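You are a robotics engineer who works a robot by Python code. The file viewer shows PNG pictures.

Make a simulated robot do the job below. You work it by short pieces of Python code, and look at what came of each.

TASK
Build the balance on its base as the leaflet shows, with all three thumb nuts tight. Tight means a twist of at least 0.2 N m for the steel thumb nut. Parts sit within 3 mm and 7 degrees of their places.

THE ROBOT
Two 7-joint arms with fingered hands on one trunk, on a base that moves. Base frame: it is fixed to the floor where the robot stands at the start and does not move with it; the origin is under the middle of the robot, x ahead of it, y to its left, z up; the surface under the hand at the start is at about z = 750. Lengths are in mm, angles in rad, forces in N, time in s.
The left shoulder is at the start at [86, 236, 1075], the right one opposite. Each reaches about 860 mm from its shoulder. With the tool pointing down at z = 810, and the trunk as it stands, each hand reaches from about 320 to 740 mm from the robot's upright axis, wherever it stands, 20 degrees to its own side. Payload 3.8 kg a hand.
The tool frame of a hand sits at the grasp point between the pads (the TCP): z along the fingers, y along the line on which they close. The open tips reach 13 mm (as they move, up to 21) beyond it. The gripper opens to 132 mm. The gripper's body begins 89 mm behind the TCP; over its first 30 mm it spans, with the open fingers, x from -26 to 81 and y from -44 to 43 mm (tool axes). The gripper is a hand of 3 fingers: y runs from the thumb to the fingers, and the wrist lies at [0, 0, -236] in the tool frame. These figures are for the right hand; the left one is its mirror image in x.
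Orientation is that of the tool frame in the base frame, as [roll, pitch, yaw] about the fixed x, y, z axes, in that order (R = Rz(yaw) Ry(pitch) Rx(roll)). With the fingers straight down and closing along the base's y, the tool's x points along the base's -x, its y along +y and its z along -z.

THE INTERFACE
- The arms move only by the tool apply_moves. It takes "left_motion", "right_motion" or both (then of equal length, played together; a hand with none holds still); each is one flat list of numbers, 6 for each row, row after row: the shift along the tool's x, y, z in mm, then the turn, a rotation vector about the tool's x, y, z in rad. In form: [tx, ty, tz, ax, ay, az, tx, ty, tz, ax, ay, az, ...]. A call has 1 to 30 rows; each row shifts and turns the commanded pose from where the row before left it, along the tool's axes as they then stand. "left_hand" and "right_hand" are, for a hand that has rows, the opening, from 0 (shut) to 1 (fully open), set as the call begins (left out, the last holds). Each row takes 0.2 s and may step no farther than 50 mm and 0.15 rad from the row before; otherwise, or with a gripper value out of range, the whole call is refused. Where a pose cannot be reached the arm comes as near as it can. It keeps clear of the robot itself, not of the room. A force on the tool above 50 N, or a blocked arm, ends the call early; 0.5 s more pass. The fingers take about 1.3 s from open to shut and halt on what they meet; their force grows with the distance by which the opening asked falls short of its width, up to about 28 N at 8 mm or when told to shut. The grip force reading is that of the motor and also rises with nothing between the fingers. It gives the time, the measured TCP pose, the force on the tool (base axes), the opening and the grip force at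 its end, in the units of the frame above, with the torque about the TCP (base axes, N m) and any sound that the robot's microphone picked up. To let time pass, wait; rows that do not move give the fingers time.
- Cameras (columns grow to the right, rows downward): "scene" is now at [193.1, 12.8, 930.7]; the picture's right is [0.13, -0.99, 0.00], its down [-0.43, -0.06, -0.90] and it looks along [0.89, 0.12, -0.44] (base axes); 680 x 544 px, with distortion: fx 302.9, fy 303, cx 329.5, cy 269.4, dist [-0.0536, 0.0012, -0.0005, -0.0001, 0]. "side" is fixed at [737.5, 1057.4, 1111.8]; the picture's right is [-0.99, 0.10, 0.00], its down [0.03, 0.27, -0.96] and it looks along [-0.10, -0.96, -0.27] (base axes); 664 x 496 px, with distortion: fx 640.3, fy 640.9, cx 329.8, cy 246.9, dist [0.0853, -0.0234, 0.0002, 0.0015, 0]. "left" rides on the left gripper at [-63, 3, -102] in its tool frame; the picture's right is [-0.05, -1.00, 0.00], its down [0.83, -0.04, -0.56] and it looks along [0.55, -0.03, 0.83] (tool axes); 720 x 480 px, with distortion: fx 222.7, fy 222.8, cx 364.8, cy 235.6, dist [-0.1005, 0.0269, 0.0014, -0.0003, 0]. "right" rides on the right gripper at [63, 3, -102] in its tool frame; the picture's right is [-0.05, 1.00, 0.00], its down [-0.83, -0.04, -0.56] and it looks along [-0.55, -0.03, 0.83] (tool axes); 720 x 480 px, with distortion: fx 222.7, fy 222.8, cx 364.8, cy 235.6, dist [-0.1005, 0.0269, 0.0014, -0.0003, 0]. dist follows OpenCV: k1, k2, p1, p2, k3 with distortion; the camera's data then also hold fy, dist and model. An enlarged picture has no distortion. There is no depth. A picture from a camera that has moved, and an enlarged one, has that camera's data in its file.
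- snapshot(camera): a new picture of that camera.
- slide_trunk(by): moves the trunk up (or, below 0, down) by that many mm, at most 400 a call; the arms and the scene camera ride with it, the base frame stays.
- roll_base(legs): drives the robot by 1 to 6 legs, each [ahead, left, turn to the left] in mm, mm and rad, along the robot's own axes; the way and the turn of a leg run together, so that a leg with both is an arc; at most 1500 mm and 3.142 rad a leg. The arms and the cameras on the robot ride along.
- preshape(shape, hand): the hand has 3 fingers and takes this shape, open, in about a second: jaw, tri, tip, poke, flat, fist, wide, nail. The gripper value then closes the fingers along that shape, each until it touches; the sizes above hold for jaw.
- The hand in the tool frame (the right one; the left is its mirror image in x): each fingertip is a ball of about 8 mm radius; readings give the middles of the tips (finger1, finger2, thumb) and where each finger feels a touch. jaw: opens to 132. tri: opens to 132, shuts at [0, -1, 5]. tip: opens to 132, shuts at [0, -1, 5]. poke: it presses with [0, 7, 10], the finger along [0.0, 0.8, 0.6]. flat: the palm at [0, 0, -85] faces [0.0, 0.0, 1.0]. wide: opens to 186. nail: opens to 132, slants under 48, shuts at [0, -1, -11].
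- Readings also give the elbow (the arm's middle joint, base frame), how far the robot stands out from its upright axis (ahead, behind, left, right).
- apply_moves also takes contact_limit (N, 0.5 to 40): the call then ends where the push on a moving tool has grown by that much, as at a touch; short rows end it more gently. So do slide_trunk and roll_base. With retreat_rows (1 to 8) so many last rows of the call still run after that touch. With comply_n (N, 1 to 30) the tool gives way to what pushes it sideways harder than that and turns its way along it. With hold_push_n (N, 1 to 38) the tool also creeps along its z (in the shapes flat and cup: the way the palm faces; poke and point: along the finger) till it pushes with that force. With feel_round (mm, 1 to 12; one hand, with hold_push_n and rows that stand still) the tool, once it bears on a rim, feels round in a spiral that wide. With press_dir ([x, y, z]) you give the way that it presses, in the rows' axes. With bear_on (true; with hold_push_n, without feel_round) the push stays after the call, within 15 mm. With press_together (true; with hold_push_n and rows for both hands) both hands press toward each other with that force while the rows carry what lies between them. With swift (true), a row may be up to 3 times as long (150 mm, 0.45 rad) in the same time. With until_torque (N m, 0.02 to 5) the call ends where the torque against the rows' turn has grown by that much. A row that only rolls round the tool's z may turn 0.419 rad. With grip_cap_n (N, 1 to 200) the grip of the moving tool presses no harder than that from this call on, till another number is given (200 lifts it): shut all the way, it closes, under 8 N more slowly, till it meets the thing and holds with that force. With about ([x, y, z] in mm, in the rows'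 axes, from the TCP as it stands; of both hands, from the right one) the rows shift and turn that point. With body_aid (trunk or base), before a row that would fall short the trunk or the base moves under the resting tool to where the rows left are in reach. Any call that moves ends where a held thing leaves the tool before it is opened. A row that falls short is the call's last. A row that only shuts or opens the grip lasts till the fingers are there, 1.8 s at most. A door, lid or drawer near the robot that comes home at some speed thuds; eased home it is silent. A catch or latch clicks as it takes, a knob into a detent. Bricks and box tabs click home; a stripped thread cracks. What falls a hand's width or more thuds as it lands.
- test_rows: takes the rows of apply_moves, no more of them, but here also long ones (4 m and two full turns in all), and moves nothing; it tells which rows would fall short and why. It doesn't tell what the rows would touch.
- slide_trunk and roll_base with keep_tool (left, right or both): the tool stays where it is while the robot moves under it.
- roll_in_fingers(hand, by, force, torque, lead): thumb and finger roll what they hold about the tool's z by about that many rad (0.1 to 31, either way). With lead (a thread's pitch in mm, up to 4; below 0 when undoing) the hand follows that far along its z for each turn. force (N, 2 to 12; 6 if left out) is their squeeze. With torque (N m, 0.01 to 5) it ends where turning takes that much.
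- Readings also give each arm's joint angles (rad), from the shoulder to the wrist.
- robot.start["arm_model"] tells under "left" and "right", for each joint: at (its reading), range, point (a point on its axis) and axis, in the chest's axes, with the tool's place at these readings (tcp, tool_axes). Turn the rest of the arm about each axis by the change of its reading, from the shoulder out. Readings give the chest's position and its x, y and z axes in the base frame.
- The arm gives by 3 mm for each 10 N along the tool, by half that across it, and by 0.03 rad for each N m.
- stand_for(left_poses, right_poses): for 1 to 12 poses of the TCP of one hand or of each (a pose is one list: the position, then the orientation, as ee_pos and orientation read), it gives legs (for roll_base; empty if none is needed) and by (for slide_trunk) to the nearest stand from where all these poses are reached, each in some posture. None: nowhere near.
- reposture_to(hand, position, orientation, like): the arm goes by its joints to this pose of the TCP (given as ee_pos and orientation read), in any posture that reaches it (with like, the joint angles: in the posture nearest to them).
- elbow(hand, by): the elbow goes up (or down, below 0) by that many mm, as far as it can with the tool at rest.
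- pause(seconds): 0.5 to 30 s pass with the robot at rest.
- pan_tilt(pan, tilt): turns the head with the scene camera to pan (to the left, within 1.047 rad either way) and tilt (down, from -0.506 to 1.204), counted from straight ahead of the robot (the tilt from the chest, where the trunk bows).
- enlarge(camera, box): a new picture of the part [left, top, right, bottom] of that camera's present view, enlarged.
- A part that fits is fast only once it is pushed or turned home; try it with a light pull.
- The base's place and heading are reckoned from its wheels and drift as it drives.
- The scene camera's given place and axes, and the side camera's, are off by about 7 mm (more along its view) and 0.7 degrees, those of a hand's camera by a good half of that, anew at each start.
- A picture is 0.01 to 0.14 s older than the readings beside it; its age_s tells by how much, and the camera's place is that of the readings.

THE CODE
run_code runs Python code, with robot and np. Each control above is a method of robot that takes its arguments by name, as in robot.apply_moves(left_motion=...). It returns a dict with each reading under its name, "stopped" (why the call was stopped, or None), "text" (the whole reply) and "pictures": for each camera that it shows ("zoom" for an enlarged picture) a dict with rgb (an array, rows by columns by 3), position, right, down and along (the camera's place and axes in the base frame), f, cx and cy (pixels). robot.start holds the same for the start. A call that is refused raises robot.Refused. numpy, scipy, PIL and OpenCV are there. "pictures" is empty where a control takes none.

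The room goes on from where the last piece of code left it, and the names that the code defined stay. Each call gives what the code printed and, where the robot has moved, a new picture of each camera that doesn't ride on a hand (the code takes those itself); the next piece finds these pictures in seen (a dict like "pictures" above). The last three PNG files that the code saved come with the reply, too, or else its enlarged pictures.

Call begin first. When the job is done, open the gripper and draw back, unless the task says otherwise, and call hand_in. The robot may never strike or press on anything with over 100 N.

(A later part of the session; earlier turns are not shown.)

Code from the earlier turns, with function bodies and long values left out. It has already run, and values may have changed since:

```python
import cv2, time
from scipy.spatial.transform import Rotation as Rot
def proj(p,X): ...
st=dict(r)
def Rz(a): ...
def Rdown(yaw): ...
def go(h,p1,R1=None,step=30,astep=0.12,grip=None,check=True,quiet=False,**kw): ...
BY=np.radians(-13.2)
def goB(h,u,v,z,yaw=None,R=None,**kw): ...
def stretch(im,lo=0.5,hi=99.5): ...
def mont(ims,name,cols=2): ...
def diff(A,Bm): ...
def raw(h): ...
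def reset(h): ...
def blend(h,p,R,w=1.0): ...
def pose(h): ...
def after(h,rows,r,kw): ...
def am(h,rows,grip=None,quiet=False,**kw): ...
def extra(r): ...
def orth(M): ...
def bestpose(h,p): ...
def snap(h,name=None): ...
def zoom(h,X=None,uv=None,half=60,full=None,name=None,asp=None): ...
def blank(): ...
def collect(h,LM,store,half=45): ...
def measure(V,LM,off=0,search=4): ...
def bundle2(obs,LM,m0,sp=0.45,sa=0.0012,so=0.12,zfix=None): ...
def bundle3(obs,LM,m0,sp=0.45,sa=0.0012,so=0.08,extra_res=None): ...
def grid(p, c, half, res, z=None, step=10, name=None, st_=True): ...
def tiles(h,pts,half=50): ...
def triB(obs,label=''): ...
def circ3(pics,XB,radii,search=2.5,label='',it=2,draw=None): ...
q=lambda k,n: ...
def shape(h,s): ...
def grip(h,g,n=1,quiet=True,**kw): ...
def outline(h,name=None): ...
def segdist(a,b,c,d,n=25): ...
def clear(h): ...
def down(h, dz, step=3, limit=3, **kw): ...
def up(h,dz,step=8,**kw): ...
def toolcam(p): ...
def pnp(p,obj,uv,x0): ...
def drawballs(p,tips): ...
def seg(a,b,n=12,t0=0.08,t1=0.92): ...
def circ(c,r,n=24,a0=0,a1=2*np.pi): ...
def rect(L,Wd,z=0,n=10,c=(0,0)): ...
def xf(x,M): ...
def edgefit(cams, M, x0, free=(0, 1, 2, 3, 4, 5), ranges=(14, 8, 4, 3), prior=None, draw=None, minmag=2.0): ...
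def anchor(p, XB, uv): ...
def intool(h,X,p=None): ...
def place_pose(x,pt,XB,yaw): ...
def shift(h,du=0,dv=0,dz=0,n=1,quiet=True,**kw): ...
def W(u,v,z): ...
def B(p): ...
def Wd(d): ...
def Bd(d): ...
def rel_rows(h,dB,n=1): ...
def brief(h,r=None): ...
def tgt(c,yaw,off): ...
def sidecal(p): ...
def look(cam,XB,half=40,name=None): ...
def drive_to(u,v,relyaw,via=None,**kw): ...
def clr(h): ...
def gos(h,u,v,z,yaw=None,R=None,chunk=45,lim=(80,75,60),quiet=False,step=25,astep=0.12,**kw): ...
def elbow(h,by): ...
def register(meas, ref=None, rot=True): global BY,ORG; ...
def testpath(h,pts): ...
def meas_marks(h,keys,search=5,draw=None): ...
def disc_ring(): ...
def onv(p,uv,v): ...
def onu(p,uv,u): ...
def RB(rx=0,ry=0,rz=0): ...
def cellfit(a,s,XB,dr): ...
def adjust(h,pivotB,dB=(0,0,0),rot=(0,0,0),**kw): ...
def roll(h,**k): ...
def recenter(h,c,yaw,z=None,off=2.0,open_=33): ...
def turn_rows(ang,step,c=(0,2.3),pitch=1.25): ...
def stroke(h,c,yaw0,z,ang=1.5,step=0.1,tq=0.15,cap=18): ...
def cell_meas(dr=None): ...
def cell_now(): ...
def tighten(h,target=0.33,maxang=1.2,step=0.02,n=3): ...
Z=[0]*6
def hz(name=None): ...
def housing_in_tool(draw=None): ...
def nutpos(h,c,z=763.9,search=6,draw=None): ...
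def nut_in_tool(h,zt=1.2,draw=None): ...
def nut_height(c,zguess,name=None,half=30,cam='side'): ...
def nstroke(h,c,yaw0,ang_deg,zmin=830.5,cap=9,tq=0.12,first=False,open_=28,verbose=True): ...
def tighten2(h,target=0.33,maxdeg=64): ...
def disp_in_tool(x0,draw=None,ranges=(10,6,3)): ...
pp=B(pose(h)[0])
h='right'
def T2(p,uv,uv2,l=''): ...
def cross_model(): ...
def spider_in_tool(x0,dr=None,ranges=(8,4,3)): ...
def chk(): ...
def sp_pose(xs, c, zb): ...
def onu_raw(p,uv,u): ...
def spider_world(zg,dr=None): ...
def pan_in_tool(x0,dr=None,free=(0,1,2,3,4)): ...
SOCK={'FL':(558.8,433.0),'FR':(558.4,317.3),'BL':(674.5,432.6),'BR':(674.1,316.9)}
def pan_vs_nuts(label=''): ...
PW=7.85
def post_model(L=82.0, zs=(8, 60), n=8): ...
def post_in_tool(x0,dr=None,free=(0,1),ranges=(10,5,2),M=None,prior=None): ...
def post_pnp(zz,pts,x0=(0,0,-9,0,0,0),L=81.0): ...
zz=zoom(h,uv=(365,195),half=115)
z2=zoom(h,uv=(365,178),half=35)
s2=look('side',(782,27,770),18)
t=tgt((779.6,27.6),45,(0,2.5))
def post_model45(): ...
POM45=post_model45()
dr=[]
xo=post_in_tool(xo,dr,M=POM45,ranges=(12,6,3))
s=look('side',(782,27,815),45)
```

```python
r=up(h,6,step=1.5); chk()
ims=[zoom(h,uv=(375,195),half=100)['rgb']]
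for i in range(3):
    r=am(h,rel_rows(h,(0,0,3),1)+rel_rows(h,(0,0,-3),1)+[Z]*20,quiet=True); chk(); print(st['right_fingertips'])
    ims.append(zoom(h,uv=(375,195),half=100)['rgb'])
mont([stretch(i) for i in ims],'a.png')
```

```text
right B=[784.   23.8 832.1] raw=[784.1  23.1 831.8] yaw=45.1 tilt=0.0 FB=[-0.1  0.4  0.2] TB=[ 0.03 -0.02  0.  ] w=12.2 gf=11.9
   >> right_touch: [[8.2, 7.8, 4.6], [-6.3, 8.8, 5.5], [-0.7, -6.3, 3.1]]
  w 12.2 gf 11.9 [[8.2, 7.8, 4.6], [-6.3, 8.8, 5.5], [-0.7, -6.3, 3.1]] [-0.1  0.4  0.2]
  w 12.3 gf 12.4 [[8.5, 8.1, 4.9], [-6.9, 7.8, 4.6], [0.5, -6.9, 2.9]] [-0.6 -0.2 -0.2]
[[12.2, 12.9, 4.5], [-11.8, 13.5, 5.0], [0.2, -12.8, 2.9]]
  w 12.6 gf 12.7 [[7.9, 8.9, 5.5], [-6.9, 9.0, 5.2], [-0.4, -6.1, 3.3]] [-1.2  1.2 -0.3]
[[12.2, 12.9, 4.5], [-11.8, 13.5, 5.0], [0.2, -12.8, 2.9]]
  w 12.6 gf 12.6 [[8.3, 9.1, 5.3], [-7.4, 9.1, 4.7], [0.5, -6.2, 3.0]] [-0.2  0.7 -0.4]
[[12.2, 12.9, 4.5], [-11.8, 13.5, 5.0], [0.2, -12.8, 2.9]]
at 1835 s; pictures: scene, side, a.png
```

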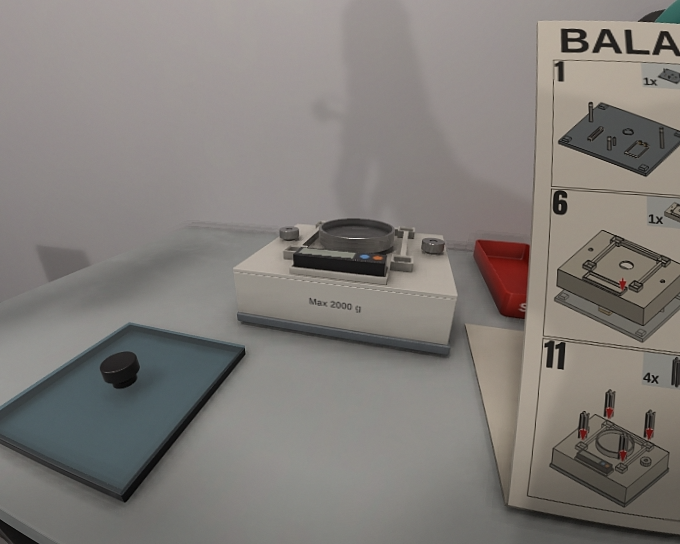

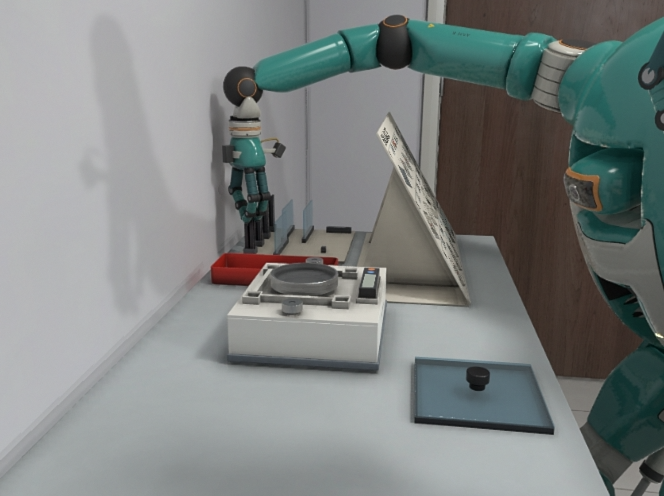

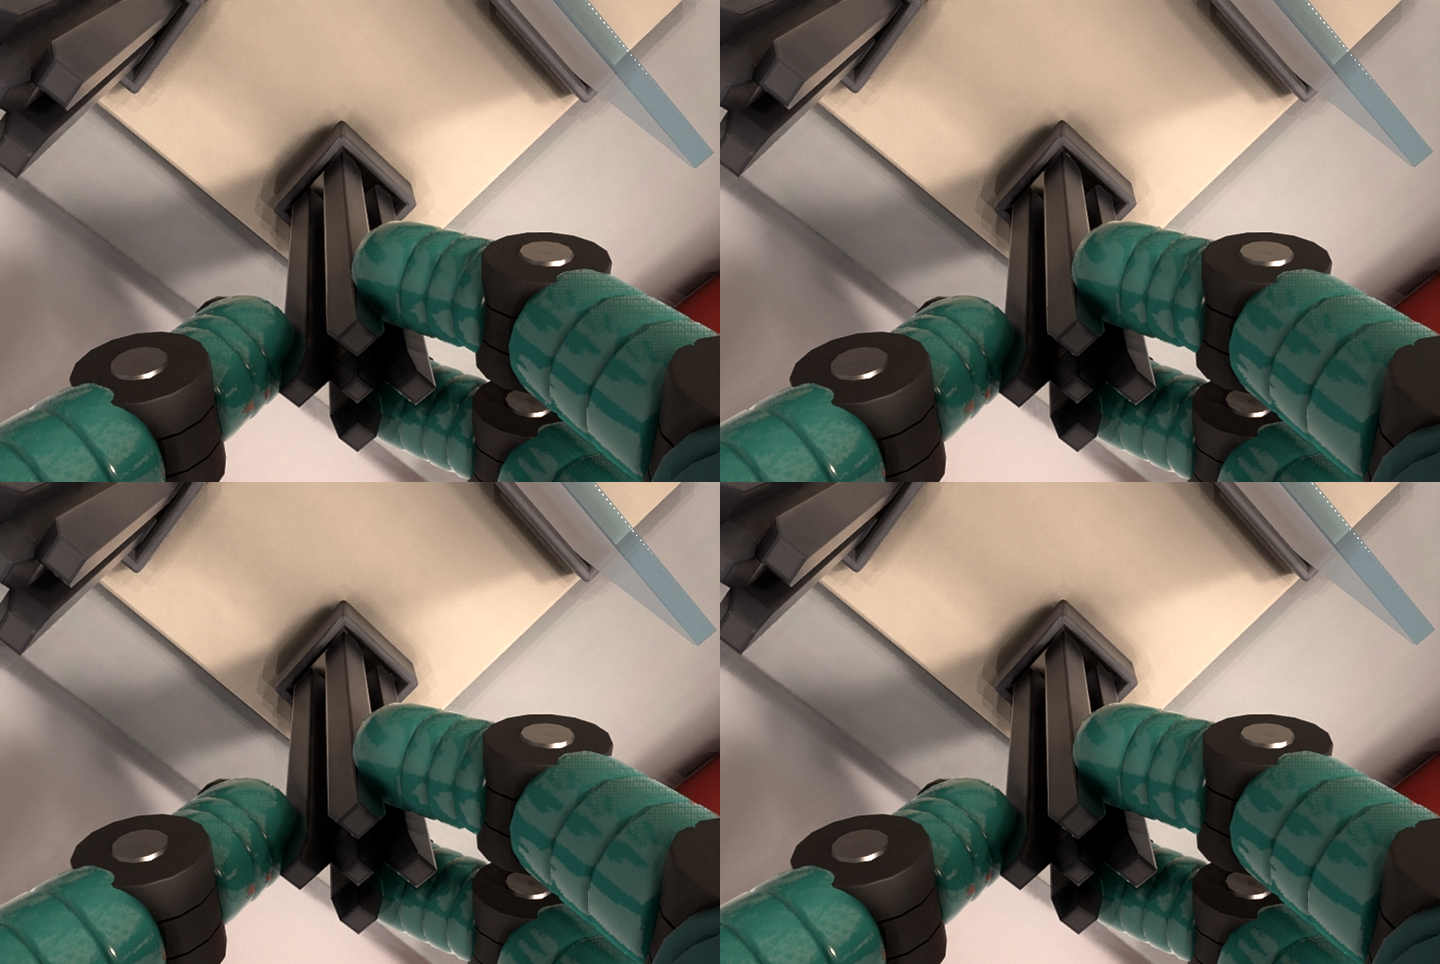

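```python
r=up(h,14,step=2); chk()
PL=81.5
def held_model():
    M=[seg((-PW,-PW,24),(-PW,-PW,PL-2),10,0,1), seg((PW,PW,66),(PW,PW,PL-2),4,0,1)]
    M+=[seg((PW,-PW,PL),(PW-3.6,-PW,PL),3,0.2,0.8),seg((PW,-PW,PL),(PW,-PW+3.6,PL),3,0.2,0.8),seg((-PW,-PW,PL),(-PW+3.6,-PW,PL),3,0.2,0.8),seg((PW,PW,PL),(PW,PW-3.6,PL),3,0.2,0.8)]
    M+=[seg((-PW,-PW,0),(-PW,-PW+3.7,0),3,0.2,0.8),seg((-PW,PW,0),(-PW,PW-3.7,0),3,0.2,0.8),seg((-PW,PW,0),(-PW+3.7,PW,0),3,0.2,0.8),seg((PW,PW,0),(PW-3.7,PW,0),3,0.2,0.8),seg((-PW,-PW,0),(-PW+3.7,-PW,0),2,0.2,0.6)]
    return np.vstack(M)
HM=held_model()
def held_post(x0,dr=None,ranges=(12,6,3,2)):
    zz=zoom(h,uv=(372,200),half=100)
    x=edgefit([toolcam(zz)],HM,x0,ranges=ranges,draw=dr,prior=[3,3,0.4,0.1,0.1,0.06])
    Rp=Rot.from_rotvec(x[3:]).as_matrix(); print('   foot',(x[:3]+Rp@[0,0,PL]).round(2),'axis',np.degrees(Rp[:2,2]).round(1),'twist',np.degrees(np.arctan2(Rp[1,0],Rp[0,0])).round(1))
    return x
dr=[]; xo=held_post([0.5,5,-10.5,0,0,np.pi/4],dr)
r=am(h,rel_rows(h,(0,8,3),1)+rel_rows(h,(0,-8,-3),1)+[Z]*20,quiet=True); chk(); xo=held_post(xo,dr)
s=look('side',(782,27,820),45)
mont([dr[-1],s['rgb']],'a.png')
```

```text
right B=[783.8  23.7 846.4] raw=[783.1  23.6 847.7] yaw=45.1 tilt=0.1 FB=[ 0.2  0.5 -0.3] TB=[-0.02 -0.01 -0.02] w=12.5 gf=11.2
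   >> right_touch: [[7.7, 9.4, 4.9], [-7.2, 8.6, 4.9], [-0.3, -6.0, 3.6]]
  w 12.5 gf 11.2 [[7.7, 9.4, 4.9], [-7.2, 8.6, 4.9], [-0.3, -6.0, 3.6]] [ 0.2  0.5 -0.3]
edgefit [  0.55   5.91 -10.58] [ 1.75  2.38 46.46] med res 0.40 px n 39
   foot [ 4.52  4.98 70.82] axis [ 2.8 -0.7] twist 46.5
  w 12.2 gf 11.3 [[7.3, 8.7, 5.6], [-7.2, 8.9, 5.0], [-0.1, -5.9, 2.7]] [ 0.5 -0.1  0.2]
edgefit [  0.6    5.7  -10.63] [ 1.52  2.5  46.64] med res 0.40 px n 39
   foot [ 4.6   5.13 70.77] axis [ 2.8 -0.4] twist 46.7
at 1841 s; pictures: scene, side, a.png
```

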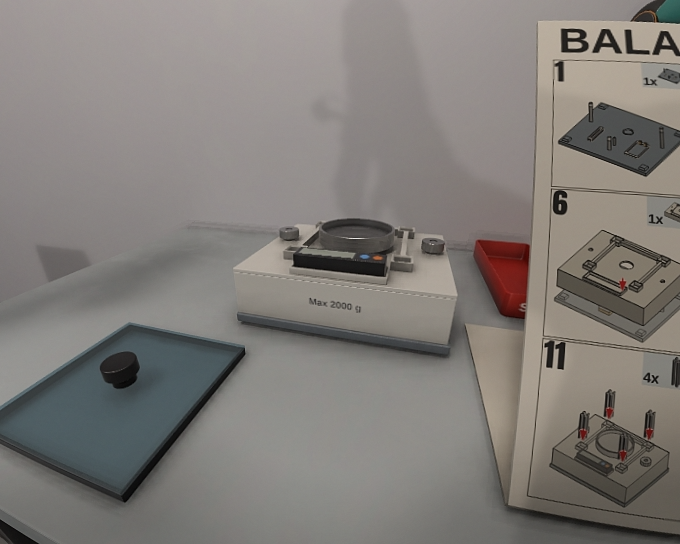

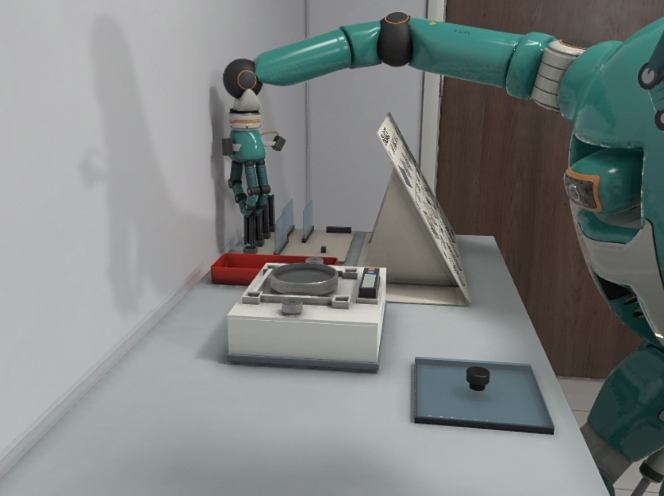

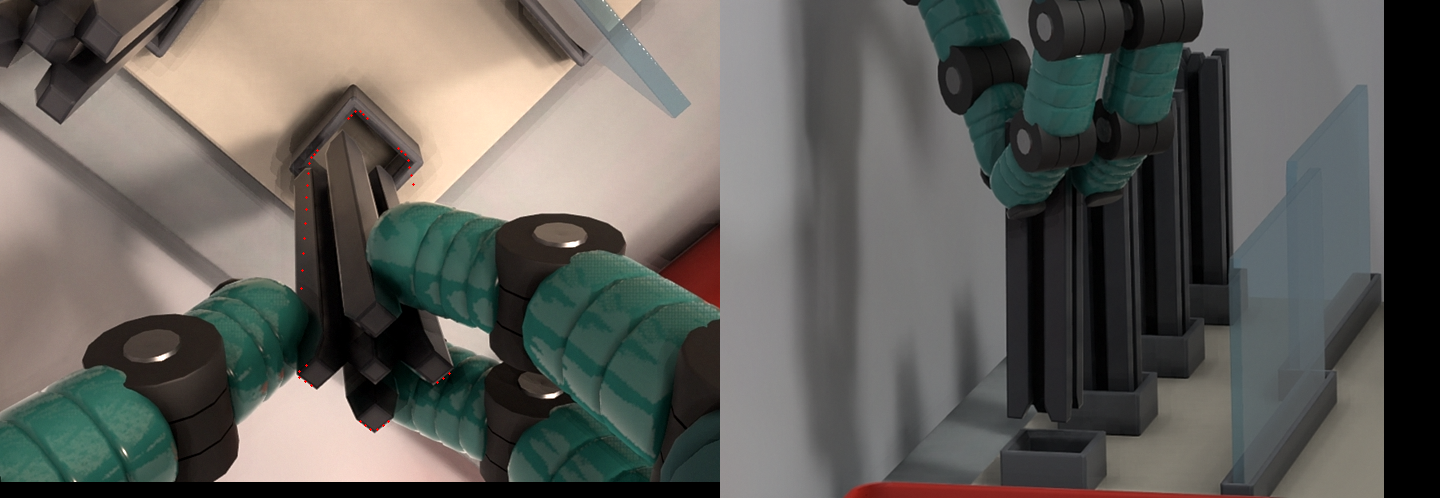

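```python
r=goB(h,784,24,925,45,step=8,quiet=True); chk()
r=gos(h,745,235,925,45,chunk=80,step=12,quiet=True); chk()
r=gos(h,735,430,925,45,chunk=80,step=12,quiet=True); chk()
def x_from(top,foot,twist=45):
    a=np.array(foot,float)-np.array(top,float); a/=np.linalg.norm(a); ax=np.cross([0,0,1],a)
    Rp=Rot.from_rotvec(ax).as_matrix()@Rz(np.radians(twist)); return np.r_[top,Rot.from_matrix(Rp).as_rotvec()]
dr=[]; xo=held_post(x_from((0.5,5.7,-10.5),(1,1,71)),dr)
pp=B(pose(h)[0]); s=look('side',(pp[0],pp[1],pp[2]-35),62); s2=look('scene',(pp[0],pp[1],pp[2]-35),45)
mont([dr[-1],s['rgb'],s2['rgb']],'a.png')
```

```text
w 12.1 gf 11.3 [[7.9, 9.2, 5.2], [-6.9, 9.6, 4.1], [-0.4, -7.6, 3.4]] [-0.1 -0.1 -0.7]
  w 12.2 gf 11.5 [[7.9, 9.5, 4.8], [-7.7, 8.0, 4.7], [1.1, -6.9, 3.0]] [ 0.5  0.2 -0.9]
Traceback (most recent call last):
  File "code202", line 3, in <module>
    r=gos(h,735,430,925,45,chunk=80,step=12,quiet=True); chk()
  File "code48", line 10, in gos
    if 'every row is in reach' not in t['text']: raise RuntimeError('NOT IN REACH: '+t['text'].split('\n')[0])
                                                 ^^^^^^^^^^^^^^^^^^^^^^^^^^^^^^^^^^^^^^^^^^^^^^^^^^^^^^^^^^^^^
RuntimeError: NOT IN REACH: right hand would fall short: row 5 (row 5: the arm is stretched; short by 25.0 mm and 0.0 rad; no clear posture reaches the last pose from here; it does with the base 100.0 mm ahead and 0.0 to the left; it does with the tool turned by [0.14, -0.227, 0.0] rad about the base axes; with body_aid the robot looks for a place from which the rows are in reach)
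at 1848 s; pictures: scene, side
```

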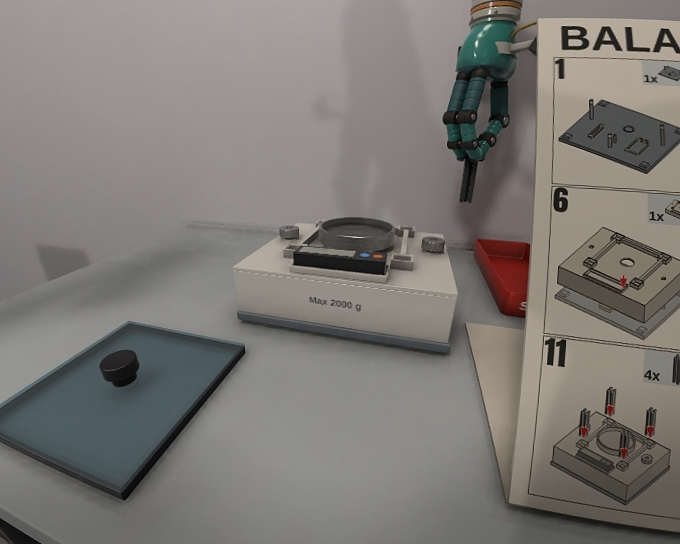

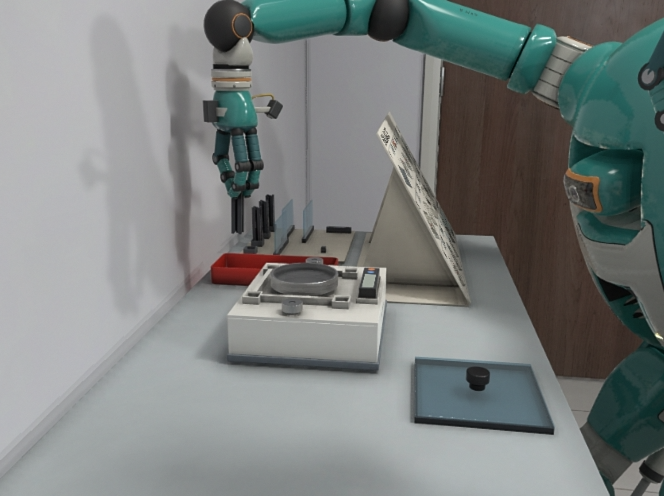

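```python
def x_from(top,foot,twist=45):
    a=np.array(foot,float)-np.array(top,float); a/=np.linalg.norm(a); ax=np.cross([0,0,1],a)
    Rp=Rot.from_rotvec(ax).as_matrix()@Rz(np.radians(twist)); return np.r_[top,Rot.from_matrix(Rp).as_rotvec()]
dr=[]; xo=held_post(x_from((0.5,5.7,-10.5),(1,1,71)),dr)
pp=B(pose(h)[0]); s=look('side',(pp[0],pp[1],pp[2]-35),50); s2=look('scene',(pp[0],pp[1],pp[2]-35),40)
mont([dr[-1],s['rgb'],s2['rgb']],'a.png')
testpath(h,[(700,350,925,45),(677,431,920,45),(677,431,886,45)])
```

```text
edgefit [  0.94   5.33 -10.53] [ 1.61 -2.38 47.71] med res 0.17 px n 46
   foot [-1.16  1.97 70.88] axis [-1.5 -2.4] twist 47.7
every row is in reach
at 1848 s; pictures: scene, side, a.png
```

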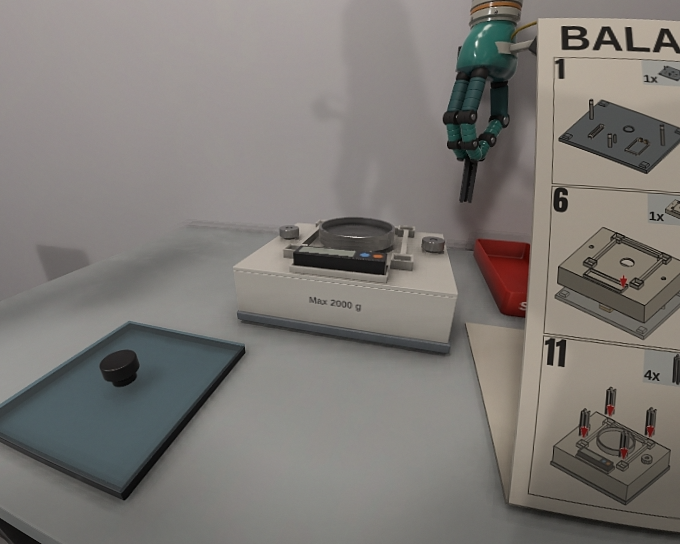

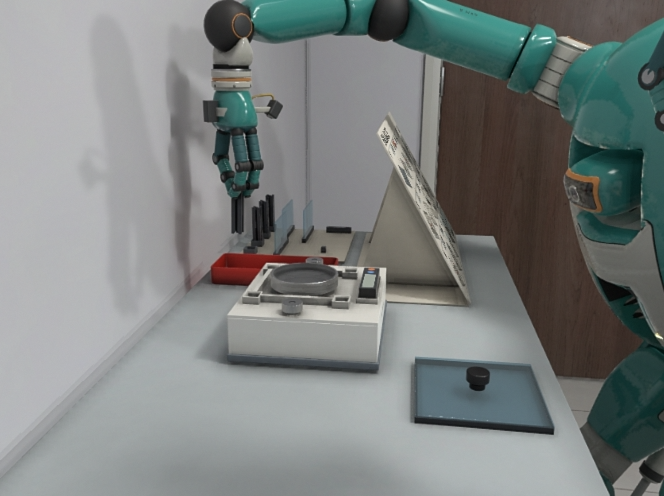

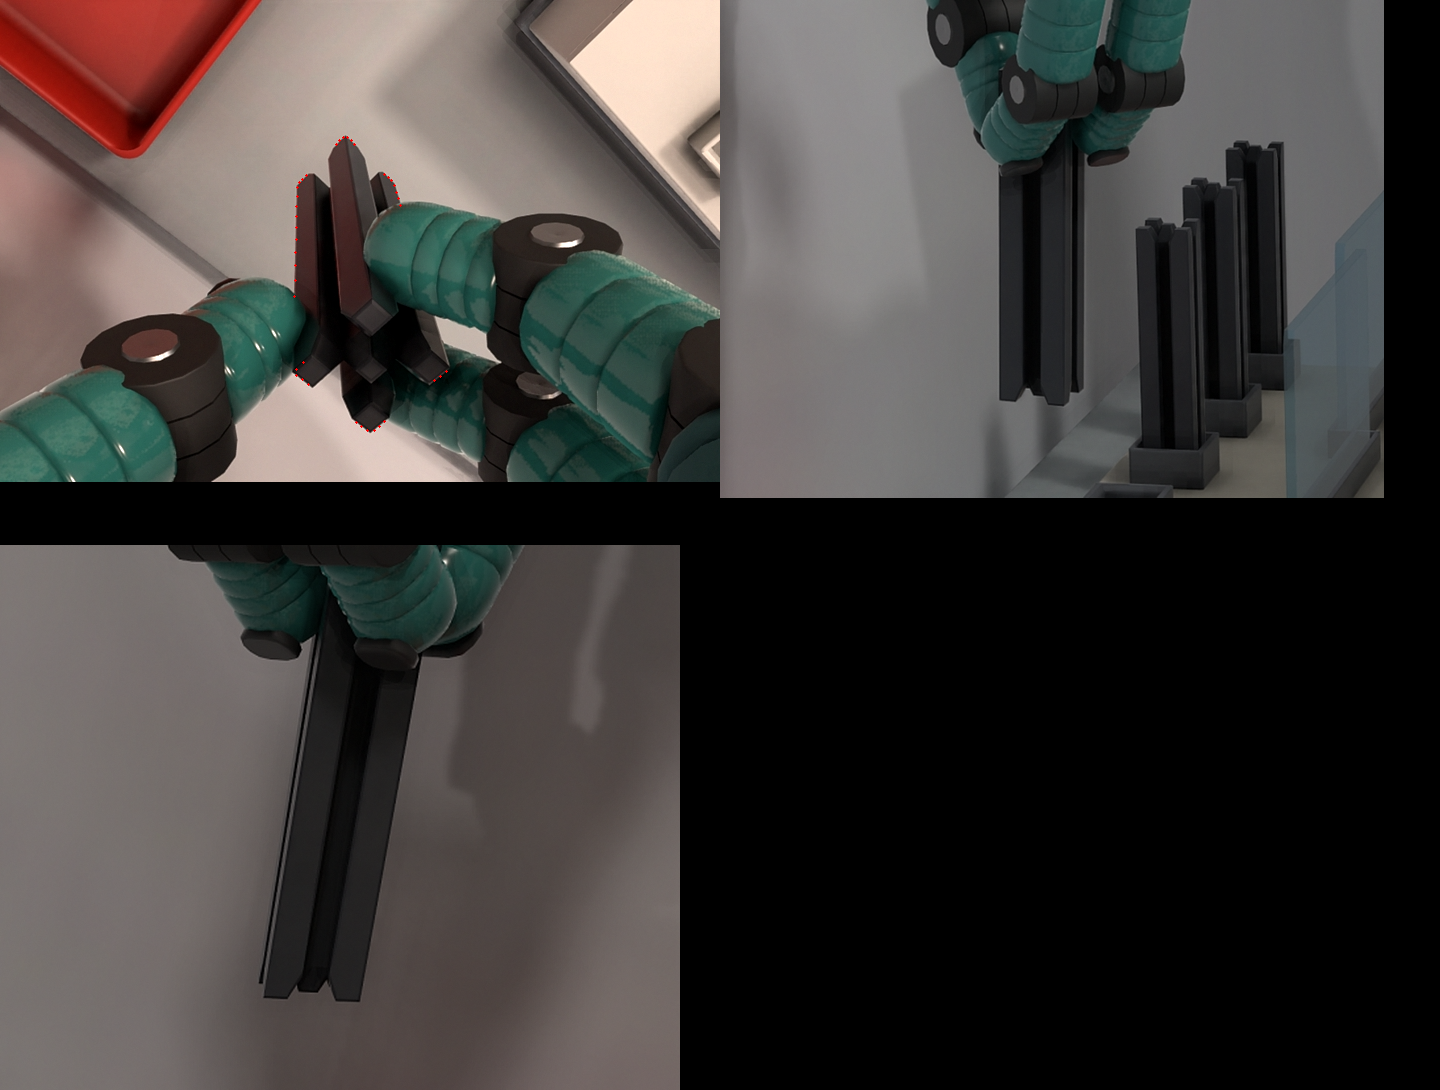

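```python
a=onv(s,(1000-720,185),pp[1]+10); b=onv(s,(1000-720,400),pp[1]+10); print('side lean in u',np.degrees(np.arctan2(b[0]-a[0],a[2]-b[2])),'foot z',b[2],'tcp',pp)
p,R=pose(h); print('fit lean',np.degrees(Bd(R@Rot.from_rotvec(xo[3:]).as_matrix()[:,2])[:2]))
def post_pose(x,c,zf,yaw=-0.2):
    Rp=Rot.from_rotvec(x[3:]).as_matrix(); R=Rdown(BY+np.radians(yaw))@Rp.T
    return W(c[0],c[1],zf)-R@(x[:3]+Rp@np.array([0,0,PL])),R
def hover_views(c,zf=828,name='a.png'):
    z2=zoom(h,X=W(c[0],c[1],zf),half=38); s=look('side',(c[0],c[1],zf+8),22); s2=look('scene',(c[0],c[1],zf+8),24)
    mont([stretch(z2['rgb']),s['rgb'],s2['rgb']],name); return z2,s,s2
p1,R1=post_pose(xo,(700,350),854); r=go(h,p1,R1,step=12,quiet=True)
p1,R1=post_pose(xo,SOCK['BL'],852); r=go(h,p1,R1,step=10,quiet=True); chk()
xo=held_post(xo,ranges=(5,3,2))
p1,R1=post_pose(xo,SOCK['BL'],829); r=go(h,p1,R1,step=4)
V=hover_views(SOCK['BL'])
```

```text
side lean in u 2.283644972947201 foot z 855.1118005584485 tcp [745.068 234.893 924.969]
fit lean [ 2.718 -0.635]
  w 12.5 gf 12.5 [[8.2, 7.7, 4.1], [-7.4, 9.6, 3.8], [-0.7, -6.9, 3.6]] [0. 0. 0.]
edgefit [  0.4    5.47 -10.46] [ 2.46 -1.2  47.21] med res 0.21 px n 46
   foot [ 0.25  1.69 70.95] axis [-0.1 -2.7] twist 47.2
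right B=[678.4 429.3 900. ] raw=[678.9 427.4 901.9] yaw=47.0 tilt=2.7 FB=[-1.3  0.7 -0.1] TB=[-0.01 -0.02 -0.01] w=12.5 gf=12.4
   >> right_touch: [[7.7, 7.5, 4.8], [-7.5, 9.5, 4.1], [-0.3, -7.4, 3.1]]
at 1855 s; pictures: scene, side, a.png
```

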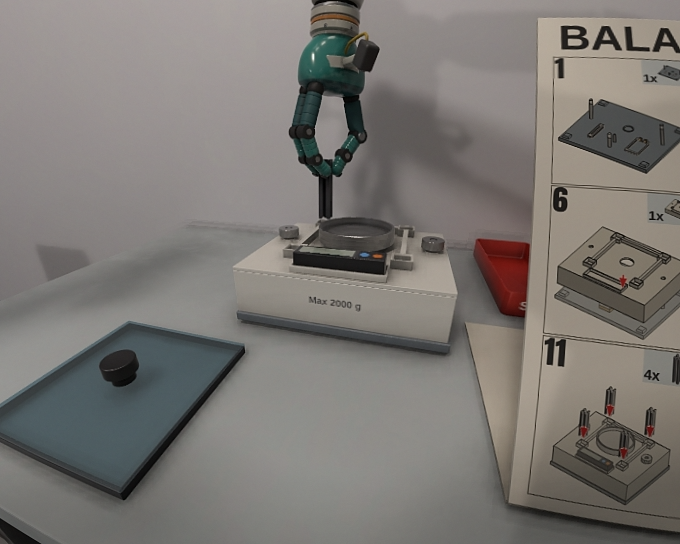

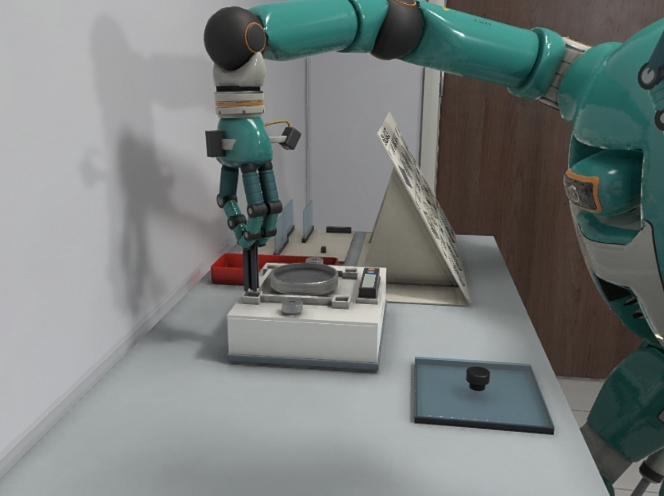

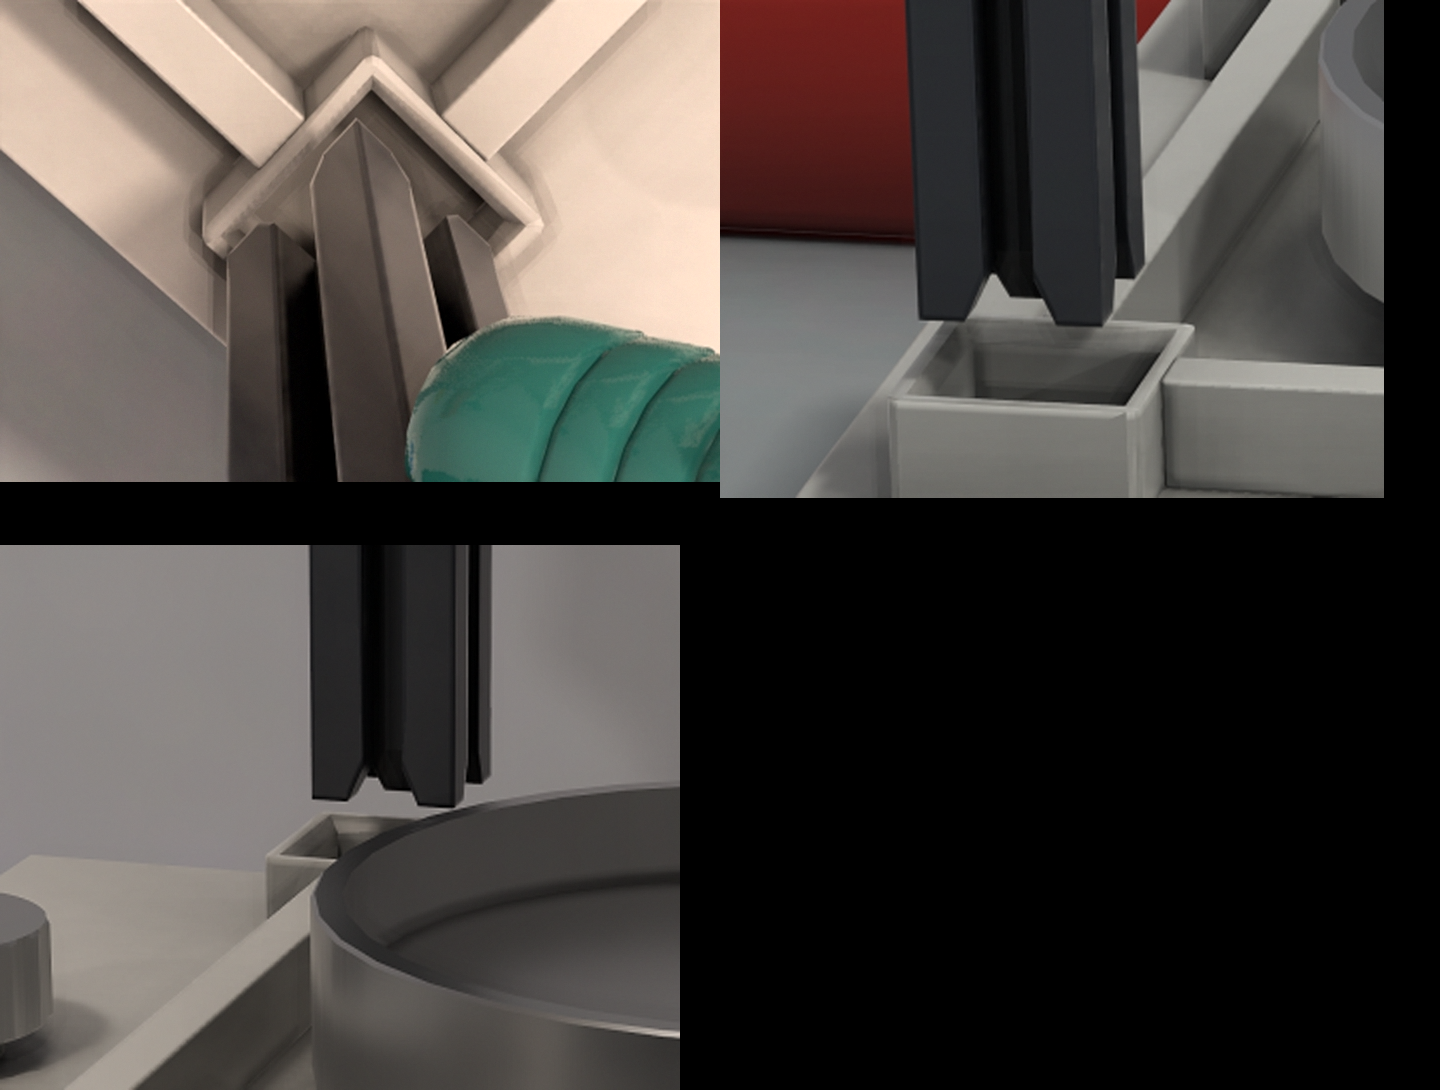

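```python
r=shift(h,-0.5,1.1,0)
r=down(h,19,step=1,limit=3); chk()
V=hover_views(SOCK['BL'],zf=826)
```

```text
right B=[678.2 430.3 885.6] raw=[678.2 430.3 885.6] yaw=47.0 tilt=2.7 FB=[-0.6 -1.8  1.4] TB=[-0.02 -0.   -0.03] w=12.6 gf=12.6 STOP
   >> right_touch: [[8.0, 8.3, 4.0], [-6.9, 7.9, 4.4], [-0.4, -7.0, 2.7]] | heard: snap | stopped in row 19 (right hand): the force on the tool changed by as much as was asked; the commanded pose now lies on the row's line, as far along as the tool got
  w 12.6 gf 12.6 [[8.0, 8.3, 4.0], [-6.9, 7.9, 4.4], [-0.4, -7.0, 2.7]] [-0.6 -1.8  1.4]
at 1859 s; pictures: scene, side, a.png
```

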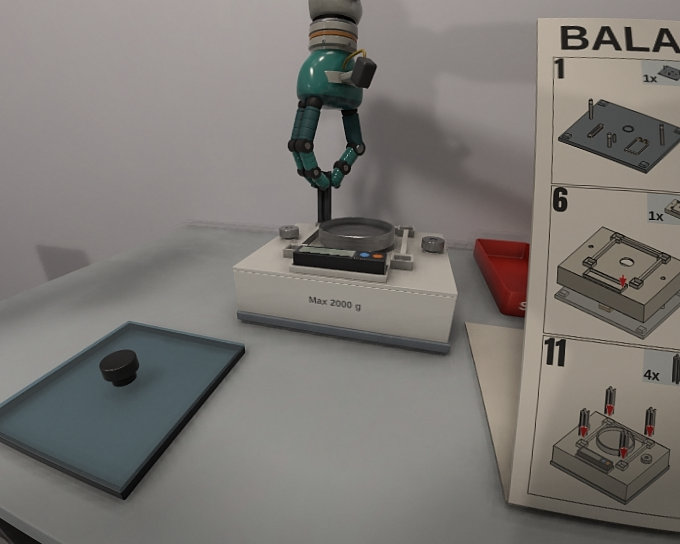

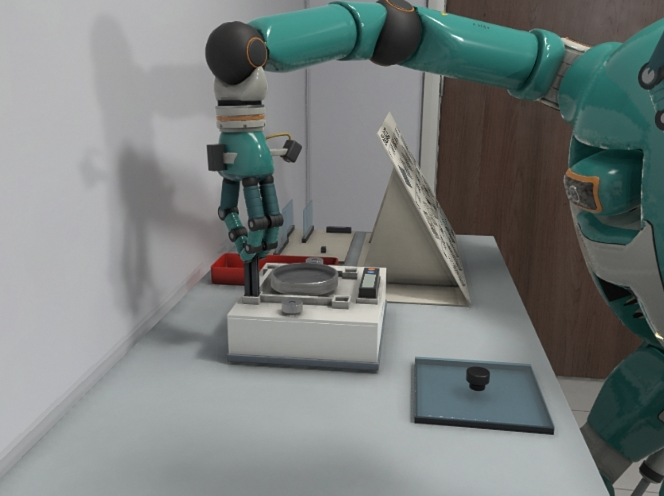

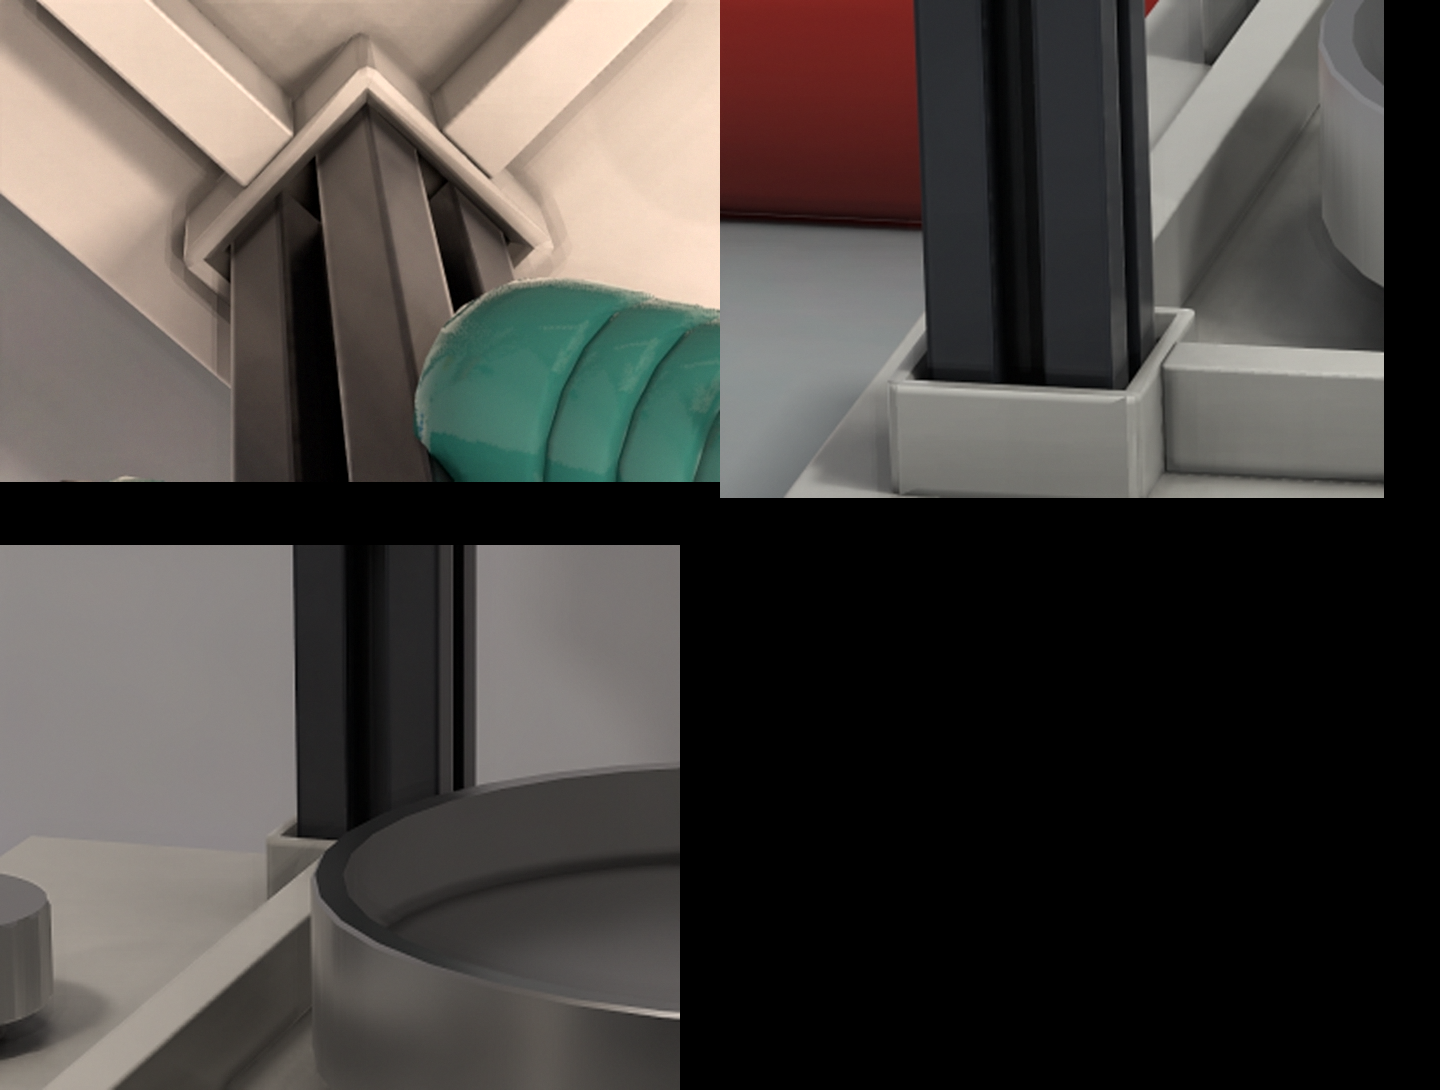

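```python
def release_post(c):
    r=am(h,[Z]*3,hold_push_n=3,quiet=True)
    if 'heard' in r['text']: extra(r)
    r=grip(h,30/132,n=3); reset(h)
    r=up(h,42,step=5)
    s=look('side',(c[0],c[1],860),60)
    M=np.vstack([seg((PW,PW,6),(PW,PW,68),10,0,1),seg((-PW,PW,0),(-PW+3.7,PW,0),3,0.2,0.8),seg((PW,PW,0),(PW-3.7,PW,0),3,0.2,0.8),seg((PW,-PW,6),(PW,-PW,68),10,0,1),seg((-PW,PW,6),(-PW,PW,68),10,0,1)])
    return s
def pick_post(v,u=779.6):
    t=tgt((u,v),45,(0,3.5))
    r=grip(h,27/132,n=1)
    gos(h,t[0],t[1],880,45,quiet=True); r=goB(h,t[0],t[1],862,45,step=6,quiet=True)
    dr=[]; xo=post_in_tool([0,3.5,25.5,0,0,np.pi/4],dr,M=POM45,ranges=(18,9,4,2))
    assert abs(xo[0])<5 and abs(xo[1]-3.5)<5
    r=am(h,[[xo[0],xo[1]-4,0,0,0,0]],quiet=True)
    r=down(h,25.5+10,step=4,limit=3); print(clear(h)); assert not r['stopped']
    xo=post_in_tool([0,4,-10,0,0,np.pi/4],dr,M=POM45,ranges=(12,6,3))
    r=am(h,[[xo[0]-0.5,xo[1]-4.2,0,0,0,0]],quiet=True)
    r=grip(h,17/132,n=3); chk()
    r=grip(h,12.5/132,n=4); chk()
    r=grip(h,9/132,n=4); chk(); print(st['right_fingertips'])
    r=up(h,6,step=1.5); 
    r=am(h,rel_rows(h,(0,0,3),1)+rel_rows(h,(0,0,-3),1)+[Z]*20,quiet=True); chk(); print(st['right_fingertips'])
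    dr.append(stretch(zoom(h,uv=(375,195),half=100)['rgb']))
    return dr
s=release_post(SOCK['BL'])
print('top',onv(s,proj(s,W(SOCK['BL'][0],SOCK['BL'][1],897)),SOCK['BL'][1]))
im=s['rgb'].copy()
for sx in(-1,1):
    for z_ in (826,897.3):
        u_,v_=proj(s,W(SOCK['BL'][0]+sx*PW,SOCK['BL'][1]+PW,z_)); cv2.circle(im,(int(round(u_)),int(round(v_))),2,(255,0,0),-1)
r=gos(h,700,300,935,45,quiet=True); r=gos(h,770,0,925,45,quiet=True,chunk=90)
dr=pick_post(-31)
mont([im]+dr,'a.png')
```

```text
right B=[678.7 431.2 926.4] raw=[677.8 431.2 926.2] yaw=47.0 tilt=2.7 FB=[0.2 1.1 0.3] TB=[ 0.01 -0.02 -0.01] w=29.4 gf=0.1
top [674.5 432.6 897. ]
edgefit [ 0.65  2.34 25.5 ] [ 0.  0. 45.] med res 0.05 px n 32
right B=[782.8 -35.2 826.7] raw=[782.3 -34.9 827.7] yaw=45.0 tilt=0.1 FB=[ 0.5 -1.  -0.1] TB=[-0.01 -0.02  0.01] w=28.0 gf=0.1
leaflet top to axes: upper arm 127 forearm 113 hand 255; elbow [ 503. -104. 1143.]
edgefit [  0.73   2.81 -10.  ] [ 0.  0. 45.] med res 0.54 px n 32
  w 18.1 gf 0.0 [[7.5, 8.2, 3.6], [-6.8, 7.6, 4.0], [0.9, -6.6, 3.3]] [ 0.2 -0.3 -0.1]
  w 13.8 gf 6.9 [[6.2, 8.2, 4.2], [-8.3, 9.1, 4.5], [-1.0, -7.0, 2.6]] [0.9 0.  0. ]
  w 13.6 gf 15.8 [[7.0, 8.4, 3.8], [-8.0, 8.6, 3.9], [-1.2, -6.3, 2.8]] [-0.2 -0.  -1.1]
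[[12.2, 12.1, 4.3], [-11.5, 13.5, 4.4], [-0.3, -11.5, 3.0]]
right B=[783.5 -36.3 832.7] raw=[783.4 -36.2 833. ] yaw=45.0 tilt=0.1 FB=[-1.1  0.7 -0.4] TB=[-0.03  0.03  0.01] w=12.5 gf=12.4
   >> right_touch: [[7.0, 8.0, 3.8], [-7.9, 8.5, 5.5], [-0.9, -5.9, 2.7]]
  w 12.4 gf 11.6 [[6.8, 7.7, 4.3], [-8.1, 9.3, 4.5], [-0.6, -5.9, 3.0]] [-0.1  0.4 -0.6]
[[12.2, 12.1, 4.3], [-11.4, 13.1, 4.1], [0.2, -13.5, 2.5]]
at 1888 s; pictures: scene, side, a.png
```

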